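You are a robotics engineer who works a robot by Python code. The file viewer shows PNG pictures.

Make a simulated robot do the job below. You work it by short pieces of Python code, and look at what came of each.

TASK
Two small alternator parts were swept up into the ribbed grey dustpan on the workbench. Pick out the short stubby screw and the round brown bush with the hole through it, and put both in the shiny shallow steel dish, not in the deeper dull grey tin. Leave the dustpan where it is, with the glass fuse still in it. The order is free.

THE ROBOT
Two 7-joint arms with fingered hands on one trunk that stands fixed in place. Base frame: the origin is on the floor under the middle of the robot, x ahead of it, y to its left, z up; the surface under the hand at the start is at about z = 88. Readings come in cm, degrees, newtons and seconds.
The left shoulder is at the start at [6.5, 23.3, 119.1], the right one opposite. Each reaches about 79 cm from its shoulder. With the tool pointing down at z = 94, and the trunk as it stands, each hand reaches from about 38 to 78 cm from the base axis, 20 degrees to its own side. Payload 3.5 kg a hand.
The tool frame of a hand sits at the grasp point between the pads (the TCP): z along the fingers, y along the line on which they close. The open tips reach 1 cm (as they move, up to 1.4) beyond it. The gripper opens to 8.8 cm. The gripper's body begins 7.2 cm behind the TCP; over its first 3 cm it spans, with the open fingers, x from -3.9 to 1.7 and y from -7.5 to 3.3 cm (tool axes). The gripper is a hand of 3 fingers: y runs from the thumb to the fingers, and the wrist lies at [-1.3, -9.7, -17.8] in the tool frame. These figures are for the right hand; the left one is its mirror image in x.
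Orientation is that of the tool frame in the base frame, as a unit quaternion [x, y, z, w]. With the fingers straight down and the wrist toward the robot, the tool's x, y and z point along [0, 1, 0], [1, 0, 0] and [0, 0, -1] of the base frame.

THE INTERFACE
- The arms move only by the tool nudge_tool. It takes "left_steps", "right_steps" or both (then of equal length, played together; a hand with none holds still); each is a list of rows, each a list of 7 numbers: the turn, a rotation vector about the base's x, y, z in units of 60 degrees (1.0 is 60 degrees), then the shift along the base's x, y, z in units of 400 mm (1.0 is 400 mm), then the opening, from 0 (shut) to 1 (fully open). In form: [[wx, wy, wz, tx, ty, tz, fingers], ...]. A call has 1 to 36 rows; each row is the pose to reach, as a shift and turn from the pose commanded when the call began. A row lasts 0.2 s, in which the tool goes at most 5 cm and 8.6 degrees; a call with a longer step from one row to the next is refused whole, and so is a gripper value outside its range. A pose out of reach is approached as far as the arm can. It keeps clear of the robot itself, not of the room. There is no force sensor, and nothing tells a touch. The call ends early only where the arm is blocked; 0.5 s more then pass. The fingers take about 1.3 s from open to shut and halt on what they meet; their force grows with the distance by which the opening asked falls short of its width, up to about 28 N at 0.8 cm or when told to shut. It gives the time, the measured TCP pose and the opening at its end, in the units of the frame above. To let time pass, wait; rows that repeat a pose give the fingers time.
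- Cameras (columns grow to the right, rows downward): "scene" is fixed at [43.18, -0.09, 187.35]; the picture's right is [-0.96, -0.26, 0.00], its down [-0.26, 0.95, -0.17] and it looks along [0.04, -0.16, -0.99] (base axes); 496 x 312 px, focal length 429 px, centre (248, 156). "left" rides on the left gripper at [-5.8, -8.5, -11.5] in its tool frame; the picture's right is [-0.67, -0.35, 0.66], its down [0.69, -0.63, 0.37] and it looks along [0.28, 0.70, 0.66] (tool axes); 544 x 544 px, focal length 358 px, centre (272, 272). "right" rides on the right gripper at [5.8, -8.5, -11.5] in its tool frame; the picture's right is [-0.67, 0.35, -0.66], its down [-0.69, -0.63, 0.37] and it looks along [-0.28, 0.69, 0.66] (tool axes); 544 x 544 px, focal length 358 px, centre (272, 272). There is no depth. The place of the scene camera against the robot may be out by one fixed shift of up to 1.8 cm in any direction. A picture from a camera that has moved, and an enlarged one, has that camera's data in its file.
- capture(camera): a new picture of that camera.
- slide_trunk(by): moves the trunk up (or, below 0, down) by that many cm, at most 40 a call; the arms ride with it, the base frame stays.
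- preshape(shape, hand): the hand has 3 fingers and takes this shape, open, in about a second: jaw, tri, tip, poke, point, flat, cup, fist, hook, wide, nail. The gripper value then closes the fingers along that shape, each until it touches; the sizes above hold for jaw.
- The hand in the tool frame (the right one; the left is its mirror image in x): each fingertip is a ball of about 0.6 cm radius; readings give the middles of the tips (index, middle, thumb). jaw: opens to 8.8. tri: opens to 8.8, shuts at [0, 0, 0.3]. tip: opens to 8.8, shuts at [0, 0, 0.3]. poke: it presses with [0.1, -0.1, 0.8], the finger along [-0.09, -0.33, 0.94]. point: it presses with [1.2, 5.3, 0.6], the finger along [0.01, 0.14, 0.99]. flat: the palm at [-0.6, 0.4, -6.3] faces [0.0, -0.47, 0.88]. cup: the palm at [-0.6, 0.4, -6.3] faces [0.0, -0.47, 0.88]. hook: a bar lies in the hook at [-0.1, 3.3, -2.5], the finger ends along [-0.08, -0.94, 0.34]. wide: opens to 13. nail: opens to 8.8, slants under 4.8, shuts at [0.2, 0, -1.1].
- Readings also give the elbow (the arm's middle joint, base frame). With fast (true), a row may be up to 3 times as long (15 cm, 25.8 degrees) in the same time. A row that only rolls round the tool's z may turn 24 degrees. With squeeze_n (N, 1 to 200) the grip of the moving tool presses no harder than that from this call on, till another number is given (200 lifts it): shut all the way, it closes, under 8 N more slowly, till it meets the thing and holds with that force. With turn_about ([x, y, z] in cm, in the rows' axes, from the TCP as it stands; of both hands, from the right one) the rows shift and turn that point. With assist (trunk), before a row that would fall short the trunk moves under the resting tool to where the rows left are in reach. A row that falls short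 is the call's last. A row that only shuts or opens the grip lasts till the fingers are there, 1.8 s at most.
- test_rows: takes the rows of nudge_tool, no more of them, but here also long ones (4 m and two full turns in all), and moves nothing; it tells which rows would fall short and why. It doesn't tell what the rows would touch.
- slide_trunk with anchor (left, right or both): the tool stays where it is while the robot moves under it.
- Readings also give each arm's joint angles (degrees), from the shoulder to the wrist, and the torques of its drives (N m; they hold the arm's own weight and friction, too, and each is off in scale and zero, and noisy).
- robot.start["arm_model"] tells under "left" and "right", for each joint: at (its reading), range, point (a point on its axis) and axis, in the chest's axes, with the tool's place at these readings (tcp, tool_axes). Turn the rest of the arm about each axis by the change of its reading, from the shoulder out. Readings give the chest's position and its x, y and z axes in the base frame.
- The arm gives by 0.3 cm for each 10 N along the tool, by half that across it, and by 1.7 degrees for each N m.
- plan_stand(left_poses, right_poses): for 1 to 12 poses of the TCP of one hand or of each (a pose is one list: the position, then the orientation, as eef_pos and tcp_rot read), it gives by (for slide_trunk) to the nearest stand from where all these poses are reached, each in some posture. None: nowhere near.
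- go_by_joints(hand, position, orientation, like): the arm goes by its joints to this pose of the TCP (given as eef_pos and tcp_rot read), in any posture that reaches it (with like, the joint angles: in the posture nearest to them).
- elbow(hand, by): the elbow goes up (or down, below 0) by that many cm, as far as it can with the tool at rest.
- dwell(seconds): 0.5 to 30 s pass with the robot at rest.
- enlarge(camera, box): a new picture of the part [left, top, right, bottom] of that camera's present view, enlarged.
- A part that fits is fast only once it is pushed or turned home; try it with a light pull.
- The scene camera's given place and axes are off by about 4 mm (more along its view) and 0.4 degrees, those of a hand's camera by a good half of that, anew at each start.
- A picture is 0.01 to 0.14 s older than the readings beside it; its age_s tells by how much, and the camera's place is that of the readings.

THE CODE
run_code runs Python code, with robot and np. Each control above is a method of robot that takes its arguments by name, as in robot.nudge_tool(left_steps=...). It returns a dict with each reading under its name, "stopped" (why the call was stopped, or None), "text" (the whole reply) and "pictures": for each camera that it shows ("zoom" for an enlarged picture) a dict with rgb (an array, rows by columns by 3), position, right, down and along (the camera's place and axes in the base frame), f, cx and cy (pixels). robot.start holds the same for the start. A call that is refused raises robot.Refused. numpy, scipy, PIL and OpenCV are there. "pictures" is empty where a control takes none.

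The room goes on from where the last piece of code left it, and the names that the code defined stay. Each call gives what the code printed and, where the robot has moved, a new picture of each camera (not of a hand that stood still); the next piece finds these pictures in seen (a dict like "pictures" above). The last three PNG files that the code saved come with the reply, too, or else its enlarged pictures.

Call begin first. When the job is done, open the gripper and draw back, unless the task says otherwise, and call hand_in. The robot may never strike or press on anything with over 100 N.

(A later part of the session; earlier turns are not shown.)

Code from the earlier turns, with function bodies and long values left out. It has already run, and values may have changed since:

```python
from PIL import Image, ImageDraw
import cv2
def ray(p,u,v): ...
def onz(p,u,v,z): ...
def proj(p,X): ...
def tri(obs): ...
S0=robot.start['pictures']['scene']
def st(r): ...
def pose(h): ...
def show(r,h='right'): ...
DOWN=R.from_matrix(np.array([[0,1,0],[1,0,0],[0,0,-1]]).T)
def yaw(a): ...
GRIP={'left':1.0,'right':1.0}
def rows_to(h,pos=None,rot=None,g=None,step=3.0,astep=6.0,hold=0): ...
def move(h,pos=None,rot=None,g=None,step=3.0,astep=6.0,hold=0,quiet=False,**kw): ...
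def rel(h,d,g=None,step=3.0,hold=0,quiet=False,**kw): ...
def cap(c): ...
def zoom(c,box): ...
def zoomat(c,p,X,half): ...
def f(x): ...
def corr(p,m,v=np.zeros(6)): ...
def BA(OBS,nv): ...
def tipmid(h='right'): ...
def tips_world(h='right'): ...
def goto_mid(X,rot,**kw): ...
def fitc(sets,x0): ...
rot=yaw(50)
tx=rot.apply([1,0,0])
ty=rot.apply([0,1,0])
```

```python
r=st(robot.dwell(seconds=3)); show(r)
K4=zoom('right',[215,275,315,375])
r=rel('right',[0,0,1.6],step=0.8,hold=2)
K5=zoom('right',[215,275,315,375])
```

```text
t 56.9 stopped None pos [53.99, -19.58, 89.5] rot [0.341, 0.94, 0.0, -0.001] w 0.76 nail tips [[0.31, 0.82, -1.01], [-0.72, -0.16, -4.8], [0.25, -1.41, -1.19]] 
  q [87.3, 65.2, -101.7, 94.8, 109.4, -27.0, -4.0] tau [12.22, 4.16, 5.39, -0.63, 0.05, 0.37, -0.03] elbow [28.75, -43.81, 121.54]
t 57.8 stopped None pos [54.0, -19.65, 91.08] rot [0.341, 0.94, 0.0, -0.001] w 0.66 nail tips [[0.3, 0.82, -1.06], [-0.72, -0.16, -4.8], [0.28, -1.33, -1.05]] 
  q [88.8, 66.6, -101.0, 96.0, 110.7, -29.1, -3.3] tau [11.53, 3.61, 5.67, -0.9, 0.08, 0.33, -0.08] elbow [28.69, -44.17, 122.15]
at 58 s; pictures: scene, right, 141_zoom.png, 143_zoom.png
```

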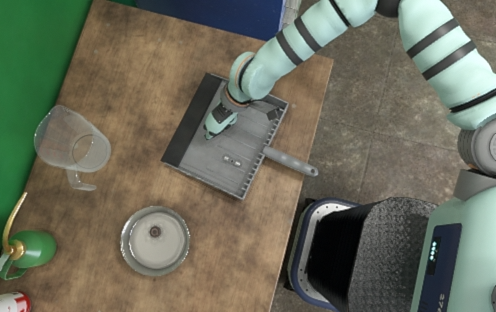

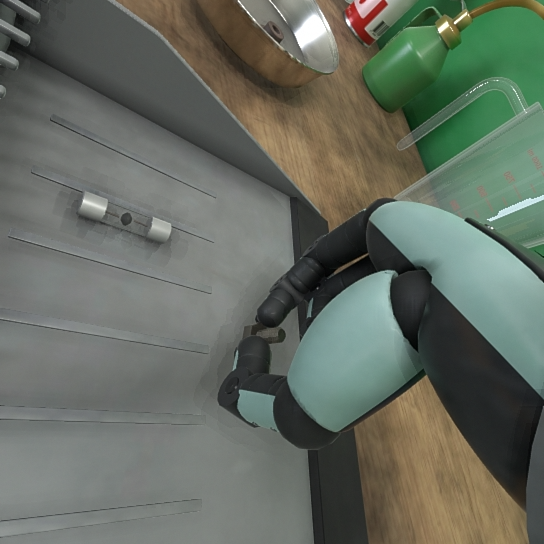

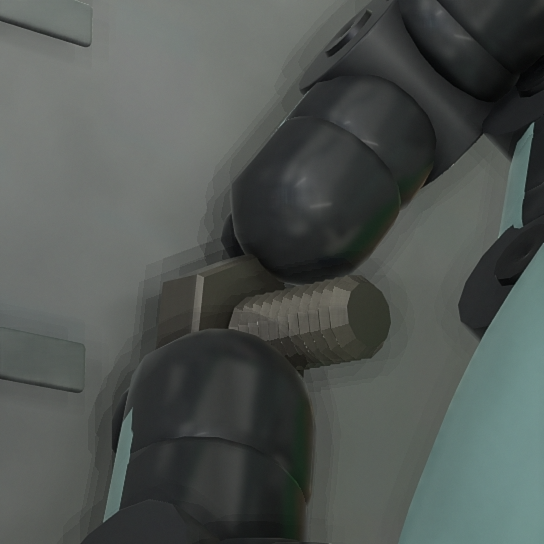

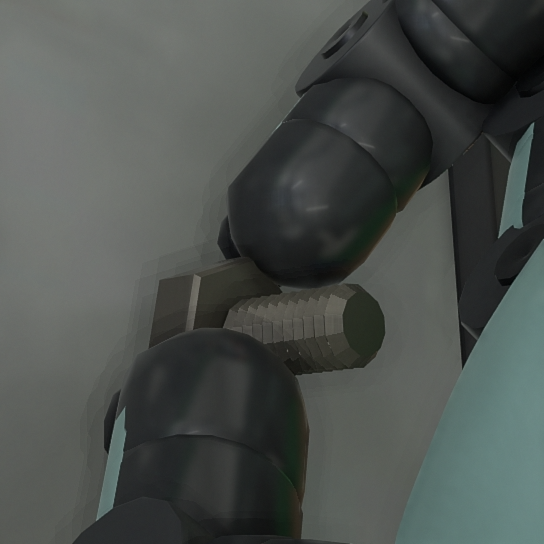

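```python
r=rel('right',[0,0,-2.3],step=0.8)
ims=[]
for i in range(3):
    r=st(robot.dwell(seconds=3)); show(r)
    ims.append(cv2.resize(zoom('right',[215,275,315,375])['rgb'],(400,400)))
Image.fromarray(np.hstack(ims).astype(np.uint8)).save('strip.png')
Lc=cap('left'); print(proj(Lc,tips_world()[[0,2]].mean(0)))
z=zoomat('left',Lc,tips_world()[[0,2]].mean(0),30)
Image.fromarray(z['rgb'].astype(np.uint8)).save('leftzoom.png')
```

```text
t 58.9 stopped None pos [53.98, -19.57, 88.65] rot [0.341, 0.94, 0.0, -0.001] w 0.64 nail tips [[0.3, 0.82, -1.06], [-0.72, -0.16, -4.8], [0.28, -1.33, -1.05]] 
  q [85.9, 64.6, -100.9, 93.9, 108.9, -26.8, -4.4] tau [12.52, 4.39, 5.18, -0.32, -0.08, 0.4, 0.01] elbow [29.02, -43.5, 121.01]
t 61.9 stopped None pos [53.98, -19.55, 88.68] rot [0.341, 0.94, 0.0, -0.001] w 0.69 nail tips [[0.3, 0.82, -1.06], [-0.71, -0.3, -4.54], [0.16, -1.33, -1.04]] 
  q [86.0, 64.6, -100.9, 94.0, 108.8, -26.8, -4.3] tau [12.13, 4.31, 5.46, -0.47, 0.0, 0.35, -0.02] elbow [29.02, -43.5, 121.01]
t 64.9 stopped None pos [53.97, -19.55, 88.68] rot [0.341, 0.94, 0.0, -0.001] w 0.72 nail tips [[0.3, 0.82, -1.06], [-0.71, -0.3, -4.54], [0.31, -1.26, -1.14]] 
  q [86.0, 64.6, -100.9, 94.0, 108.8, -26.8, -4.3] tau [12.04, 4.38, 5.51, -0.47, 0.05, 0.35, -0.03] elbow [29.02, -43.5, 121.01]
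t 67.9 stopped None pos [53.97, -19.55, 88.68] rot [0.341, 0.94, 0.0, -0.001] w 0.76 nail tips [[0.28, 0.9, -1.14], [-0.71, -0.3, -4.54], [0.24, -1.34, -1.26]] 
  q [86.0, 64.6, -100.9, 94.0, 108.8, -26.8, -4.3] tau [12.13, 4.04, 5.36, -0.54, 0.03, 0.31, -0.02] elbow [29.02, -43.5, 121.01]
[455.24  43.51]
at 68 s; pictures: scene, right, strip.png, leftzoom.png
```

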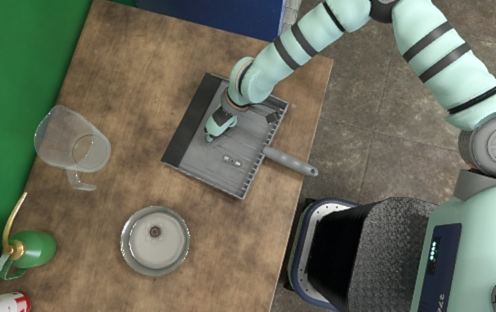

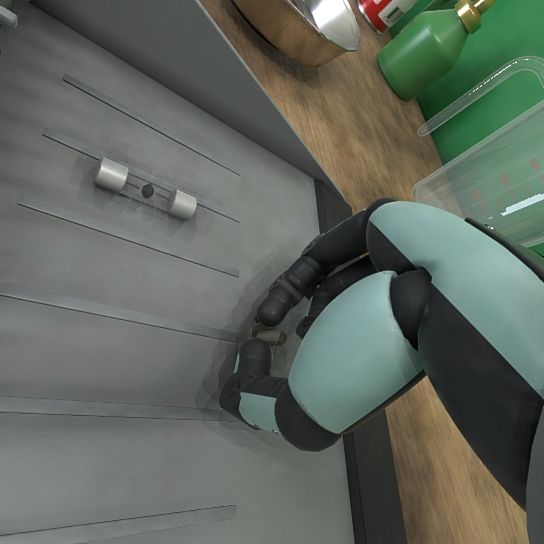

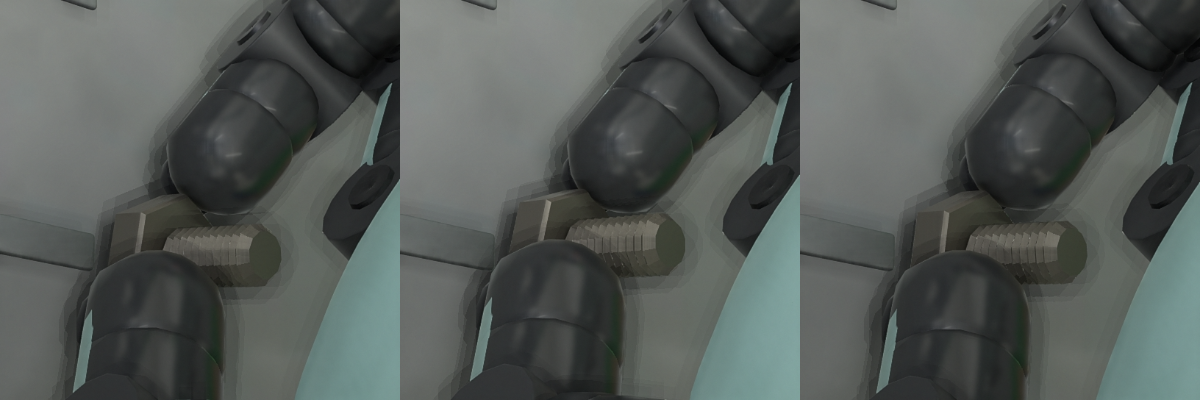

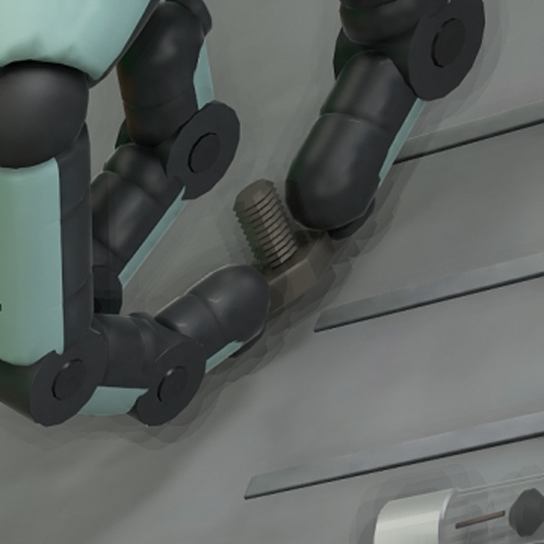

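```python
def smooth_rows(h,pos,rot,n):
    p0,r0=pose(h); dp=np.array(pos,float)-p0; w=np.degrees((rot*r0.inv()).as_rotvec())
    rows=[]
    for i in range(1,n+1):
        s=(1-np.cos(np.pi*i/n))/2
        rows.append([float(x) for x in list(w*s/60)+list(dp*s/40)+[GRIP[h]]])
    return rows
r=rel('right',[0,0,6.0],step=0.8)
if r['right_width']>0.4:
    rows=smooth_rows('right',[59.3,9.4,94.7],yaw(45),22)
    t=robot.test_rows(right_steps=rows)['text']; print(t)
    if 'every row is in reach' in t:
        r=st(robot.nudge_tool(right_steps=rows)); show(r)
        if r['right_width']>0.4:
            r=rel('right',[0,0,-4.7],step=0.8)
zoom('right',[215,275,315,375]); zoom('left',[310,165,410,265]);
```

```text
t 69.9 stopped None pos [53.9, -19.75, 94.68] rot [0.34, 0.94, 0.002, -0.003] w 0.76 nail tips [[0.28, 0.9, -1.14], [-0.71, -0.3, -4.54], [0.28, -1.34, -1.22]] 
  q [91.4, 69.2, -98.8, 97.7, 114.7, -33.8, -2.9] tau [12.18, 4.1, 5.8, -0.65, 0.09, 0.3, -0.03] elbow [27.54, -44.47, 124.16]
every row is in reach
right fingertips at the last pose, as now bent (base frame): [[59.7, 10.3, 95.9], [59.6, 8.8, 99.3], [58.2, 8.8, 96.0]]
t 75.2 stopped None pos [59.31, 9.52, 94.7] rot [0.38, 0.925, -0.001, 0.003] w 0.71 nail tips [[0.3, 0.77, -0.96], [-0.71, -0.3, -4.54], [0.28, -1.34, -1.22]] 
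  q [103.7, 19.3, -102.8, 61.9, 107.4, -37.6, 31.5] tau [15.3, 4.93, 4.61, -1.72, -0.13, 0.27, 0.01] elbow [36.27, -19.74, 122.16]
t 76.8 stopped None pos [59.26, 9.4, 90.1] rot [0.38, 0.925, -0.001, 0.003] w 0.65 nail tips [[0.3, 0.77, -0.96], [-0.71, -0.3, -4.54], [0.28, -1.34, -1.22]] 
  q [99.8, 16.1, -105.7, 58.6, 104.3, -32.9, 30.9] tau [15.13, 4.48, 4.07, -1.62, -0.15, 0.43, 0.02] elbow [36.37, -19.09, 119.28]
at 77 s; pictures: scene, right, 159_zoom.png, 160_zoom.png
```

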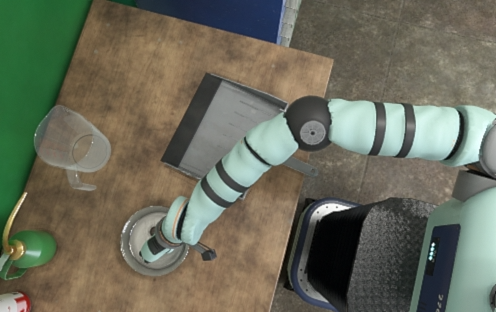

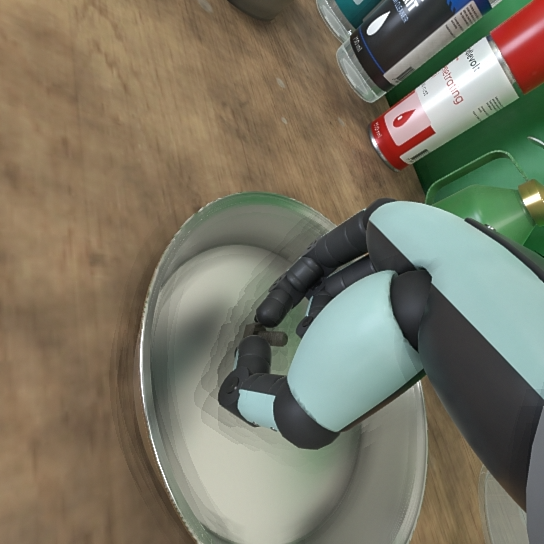

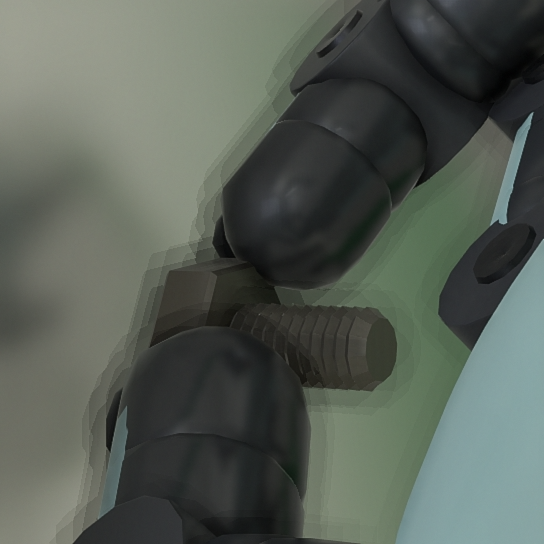

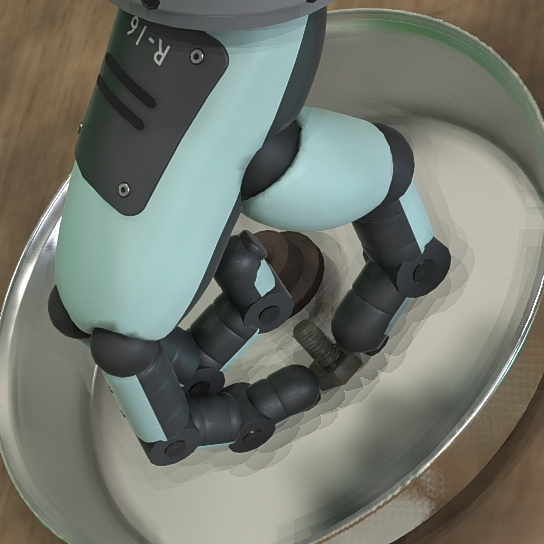

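```python
r=rel('right',[0,0,-0.75],step=0.4,hold=1)
a=zoom('right',[215,275,315,375])
r=rel('right',[0,0,-0.25],hold=1)
a=zoom('right',[215,275,315,375]); zoom('left',[340,205,400,265]);
```

```text
t 77.6 stopped None pos [59.2, 9.56, 89.35] rot [0.38, 0.925, -0.001, 0.003] w 0.69 nail tips [[0.3, 0.77, -0.96], [-0.71, -0.3, -4.54], [0.28, -1.34, -1.22]] 
  q [98.9, 15.4, -105.6, 57.5, 104.0, -32.5, 30.3] tau [14.31, 4.83, 3.96, -1.69, -0.12, 0.33, 0.0] elbow [36.49, -18.89, 119.08]
t 78.1 stopped None pos [59.26, 9.46, 89.19] rot [0.38, 0.925, -0.001, 0.003] w 0.69 nail tips [[0.3, 0.77, -0.96], [-0.71, -0.3, -4.54], [0.28, -1.34, -1.22]] 
  q [98.7, 15.4, -105.6, 57.5, 103.8, -32.4, 30.3] tau [13.64, 4.28, 3.95, -1.71, -0.14, 0.23, -0.06] elbow [36.53, -18.87, 119.02]
at 78 s; pictures: scene, right, 163_zoom.png, 165_zoom.png, 166_zoom.png
```

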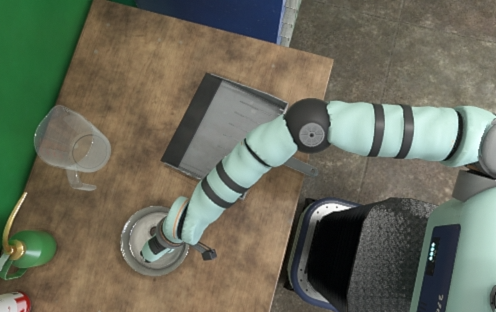

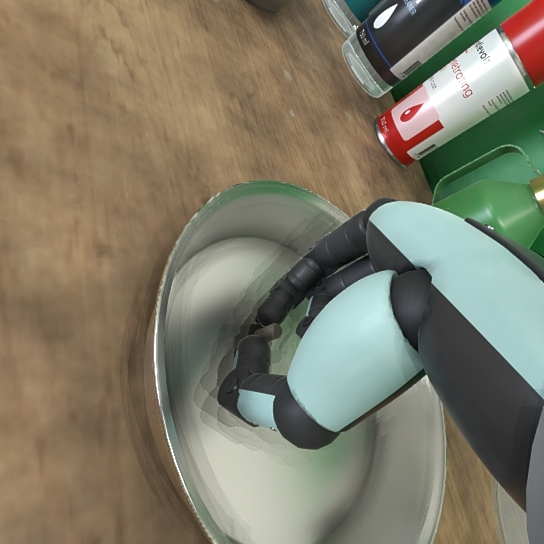

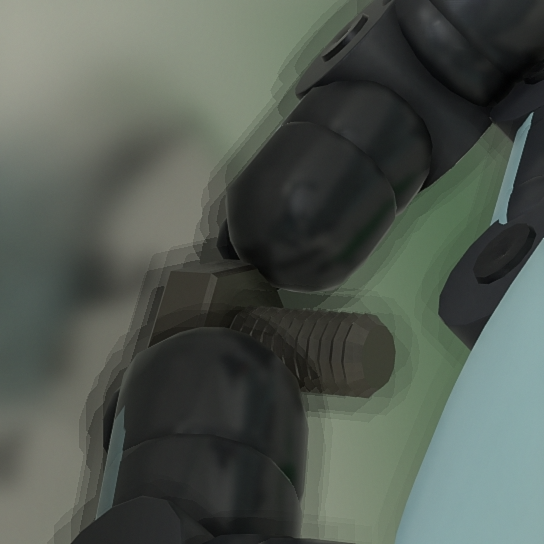

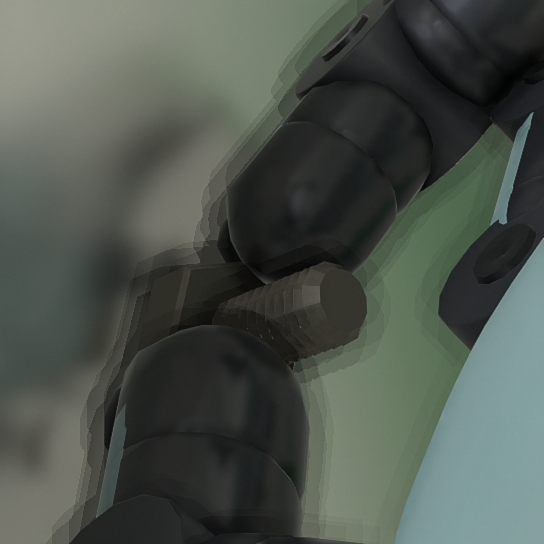

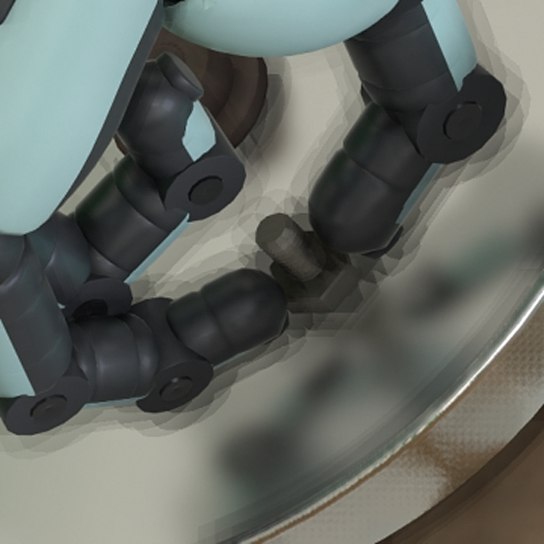

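```python
r=rel('right',[0,0,0],g=0.17,hold=1)
r=rel('right',[0,0,0],g=0.3,hold=1)
r=rel('right',[0,0,2.4],step=0.8)
r=rel('right',[0,0,8],step=2)
zoom('left',[300,150,420,280]);
```

```text
t 79.6 stopped None pos [59.27, 9.45, 89.15] rot [0.38, 0.925, -0.001, 0.003] w 1.56 nail tips [[0.23, 1.39, -1.07], [-0.72, -0.35, -3.99], [0.23, -1.48, -1.22]] 
  q [98.6, 15.4, -105.7, 57.5, 103.8, -32.4, 30.3] tau [14.83, 4.34, 4.22, -1.71, -0.08, 0.34, -0.02] elbow [36.53, -18.87, 119.02]
t 80.4 stopped None pos [59.27, 9.45, 89.15] rot [0.38, 0.925, -0.001, 0.003] w 2.56 nail tips [[0.03, 1.95, -1.04], [-0.72, -0.35, -3.99], [0.19, -1.88, -1.17]] 
  q [98.6, 15.4, -105.7, 57.5, 103.8, -32.3, 30.3] tau [14.71, 4.39, 4.27, -1.86, -0.08, 0.33, -0.03] elbow [36.53, -18.87, 119.02]
t 81.5 stopped None pos [59.19, 9.4, 91.48] rot [0.38, 0.925, -0.001, 0.003] w 2.59 nail tips [[0.03, 1.95, -1.04], [-0.72, -0.35, -3.99], [0.19, -1.88, -1.17]] 
  q [100.9, 17.3, -104.5, 60.0, 104.7, -34.5, 31.4] tau [14.95, 4.81, 4.53, -1.61, -0.02, 0.27, -0.06] elbow [36.27, -19.31, 120.29]
t 82.7 stopped None pos [59.31, 9.52, 99.38] rot [0.38, 0.925, -0.003, 0.0] w 2.59 nail tips [[0.03, 1.95, -1.04], [-0.72, -0.35, -3.99], [0.19, -1.88, -1.17]] 
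  q [107.0, 21.6, -100.0, 63.1, 112.0, -43.0, 30.9] tau [14.14, 4.36, 4.9, -2.23, 0.0, 0.26, -0.06] elbow [35.73, -20.48, 124.89]
at 83 s; pictures: scene, right, 172_zoom.png
```

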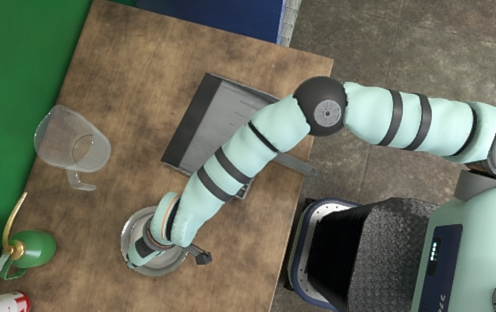

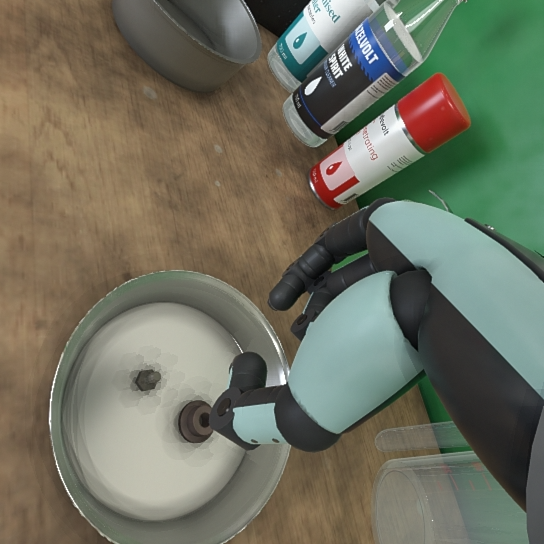

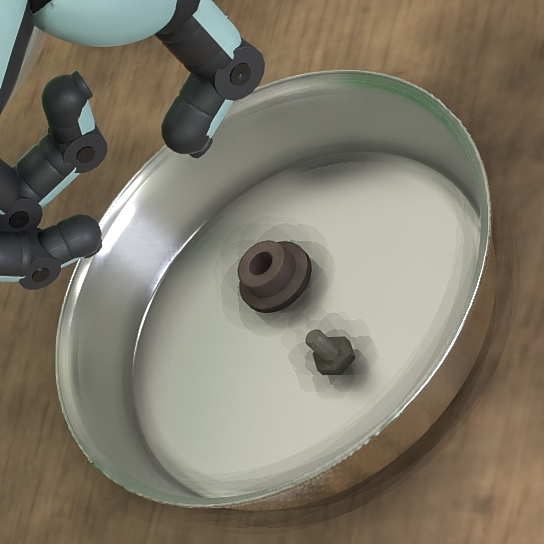

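```python
r=rel('right',[0,0,6],step=2,g=1.0)
rows=rows_to('right',[50,-29.5,118],DOWN)
t=robot.test_rows(right_steps=rows)['text']; print(t)
if 'every row is in reach' in t: r=move('right',[50,-29.5,118],DOWN)
r=st(robot.dwell(seconds=2))
S1=cap('scene')
Image.fromarray(cv2.resize(np.hstack([S0['rgb'][:, :340],S1['rgb'][:, :340]]).astype(np.uint8),None,fx=2,fy=2)).save('cmp.png')
Image.fromarray(zoom('scene',[100,60,330,290])['rgb'].astype(np.uint8)).save('final.png')
```

```text
t 83.8 stopped None pos [59.34, 9.46, 105.57] rot [0.38, 0.925, -0.003, 0.0] w 7.91 nail tips [[0.02, 4.72, 0.28], [-0.72, -0.35, -3.99], [0.0, -5.03, 0.07]] 
  q [113.7, 24.1, -99.1, 63.3, 120.9, -48.6, 29.0] tau [14.15, 4.76, 4.71, -2.68, -0.05, 0.29, -0.07] elbow [35.18, -20.69, 128.37]
every row is in reach
right fingertips at the last pose, as now bent (base frame): [[54.7, -29.5, 117.6], [49.7, -30.2, 121.9], [45.0, -29.4, 117.8]]
t 87.9 stopped None pos [50.01, -29.56, 117.83] rot [0.707, 0.707, 0.003, -0.001] w 8.17 nail tips [[-0.04, 4.91, 0.22], [-0.72, -0.35, -3.99], [0.0, -5.03, 0.07]] 
  q [142.3, 88.2, -122.1, 110.8, 113.1, -68.3, 66.3] tau [7.83, -3.79, 5.14, -2.53, -0.26, 0.21, 0.0] elbow [16.15, -46.82, 136.21]
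at 91 s; pictures: scene, right, cmp.png, final.png
```

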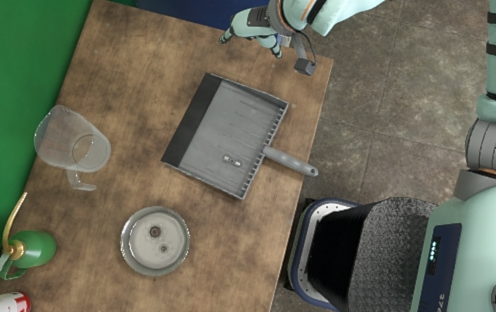

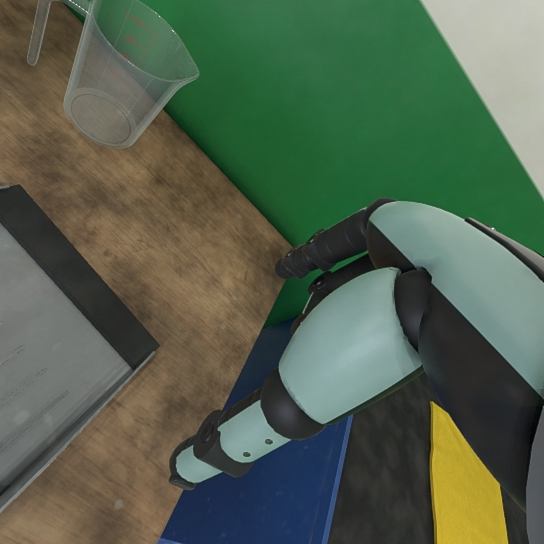

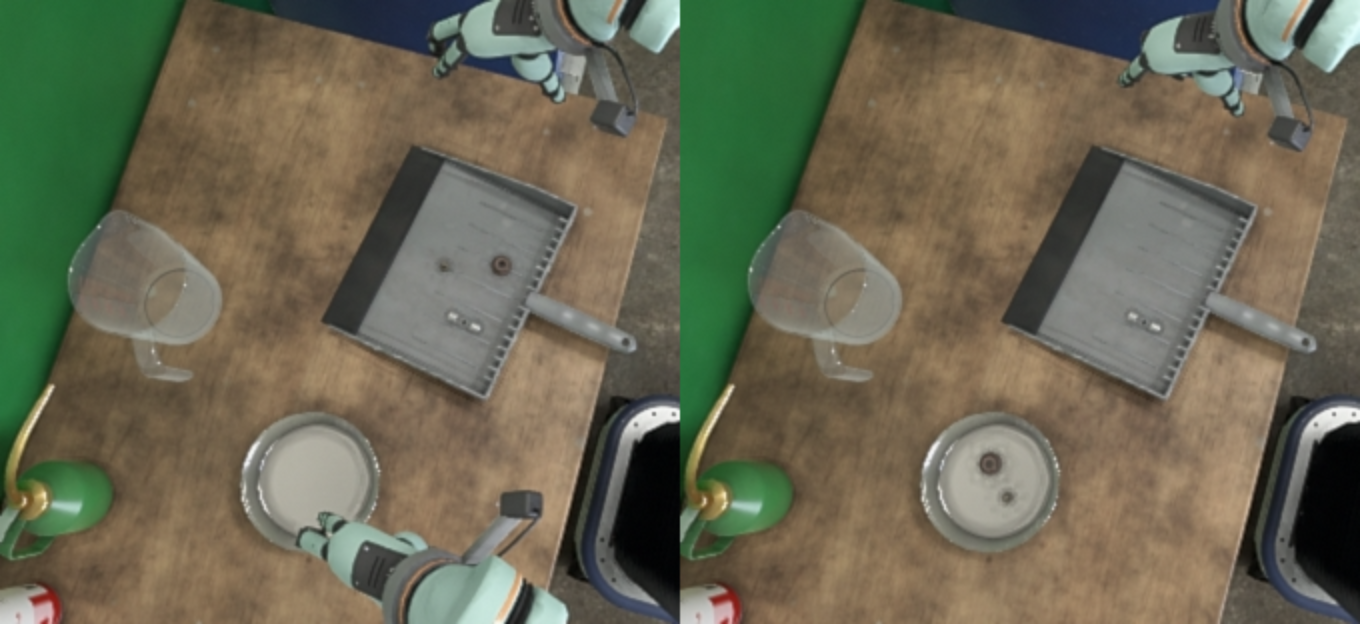

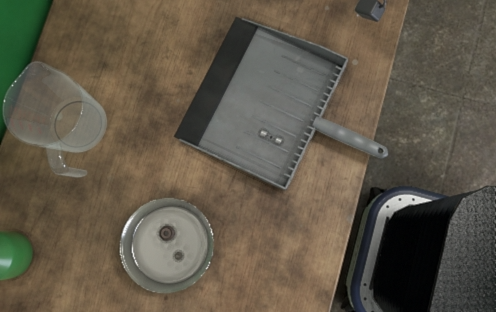

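Request:
hand_in()

```text
Handed in.
```

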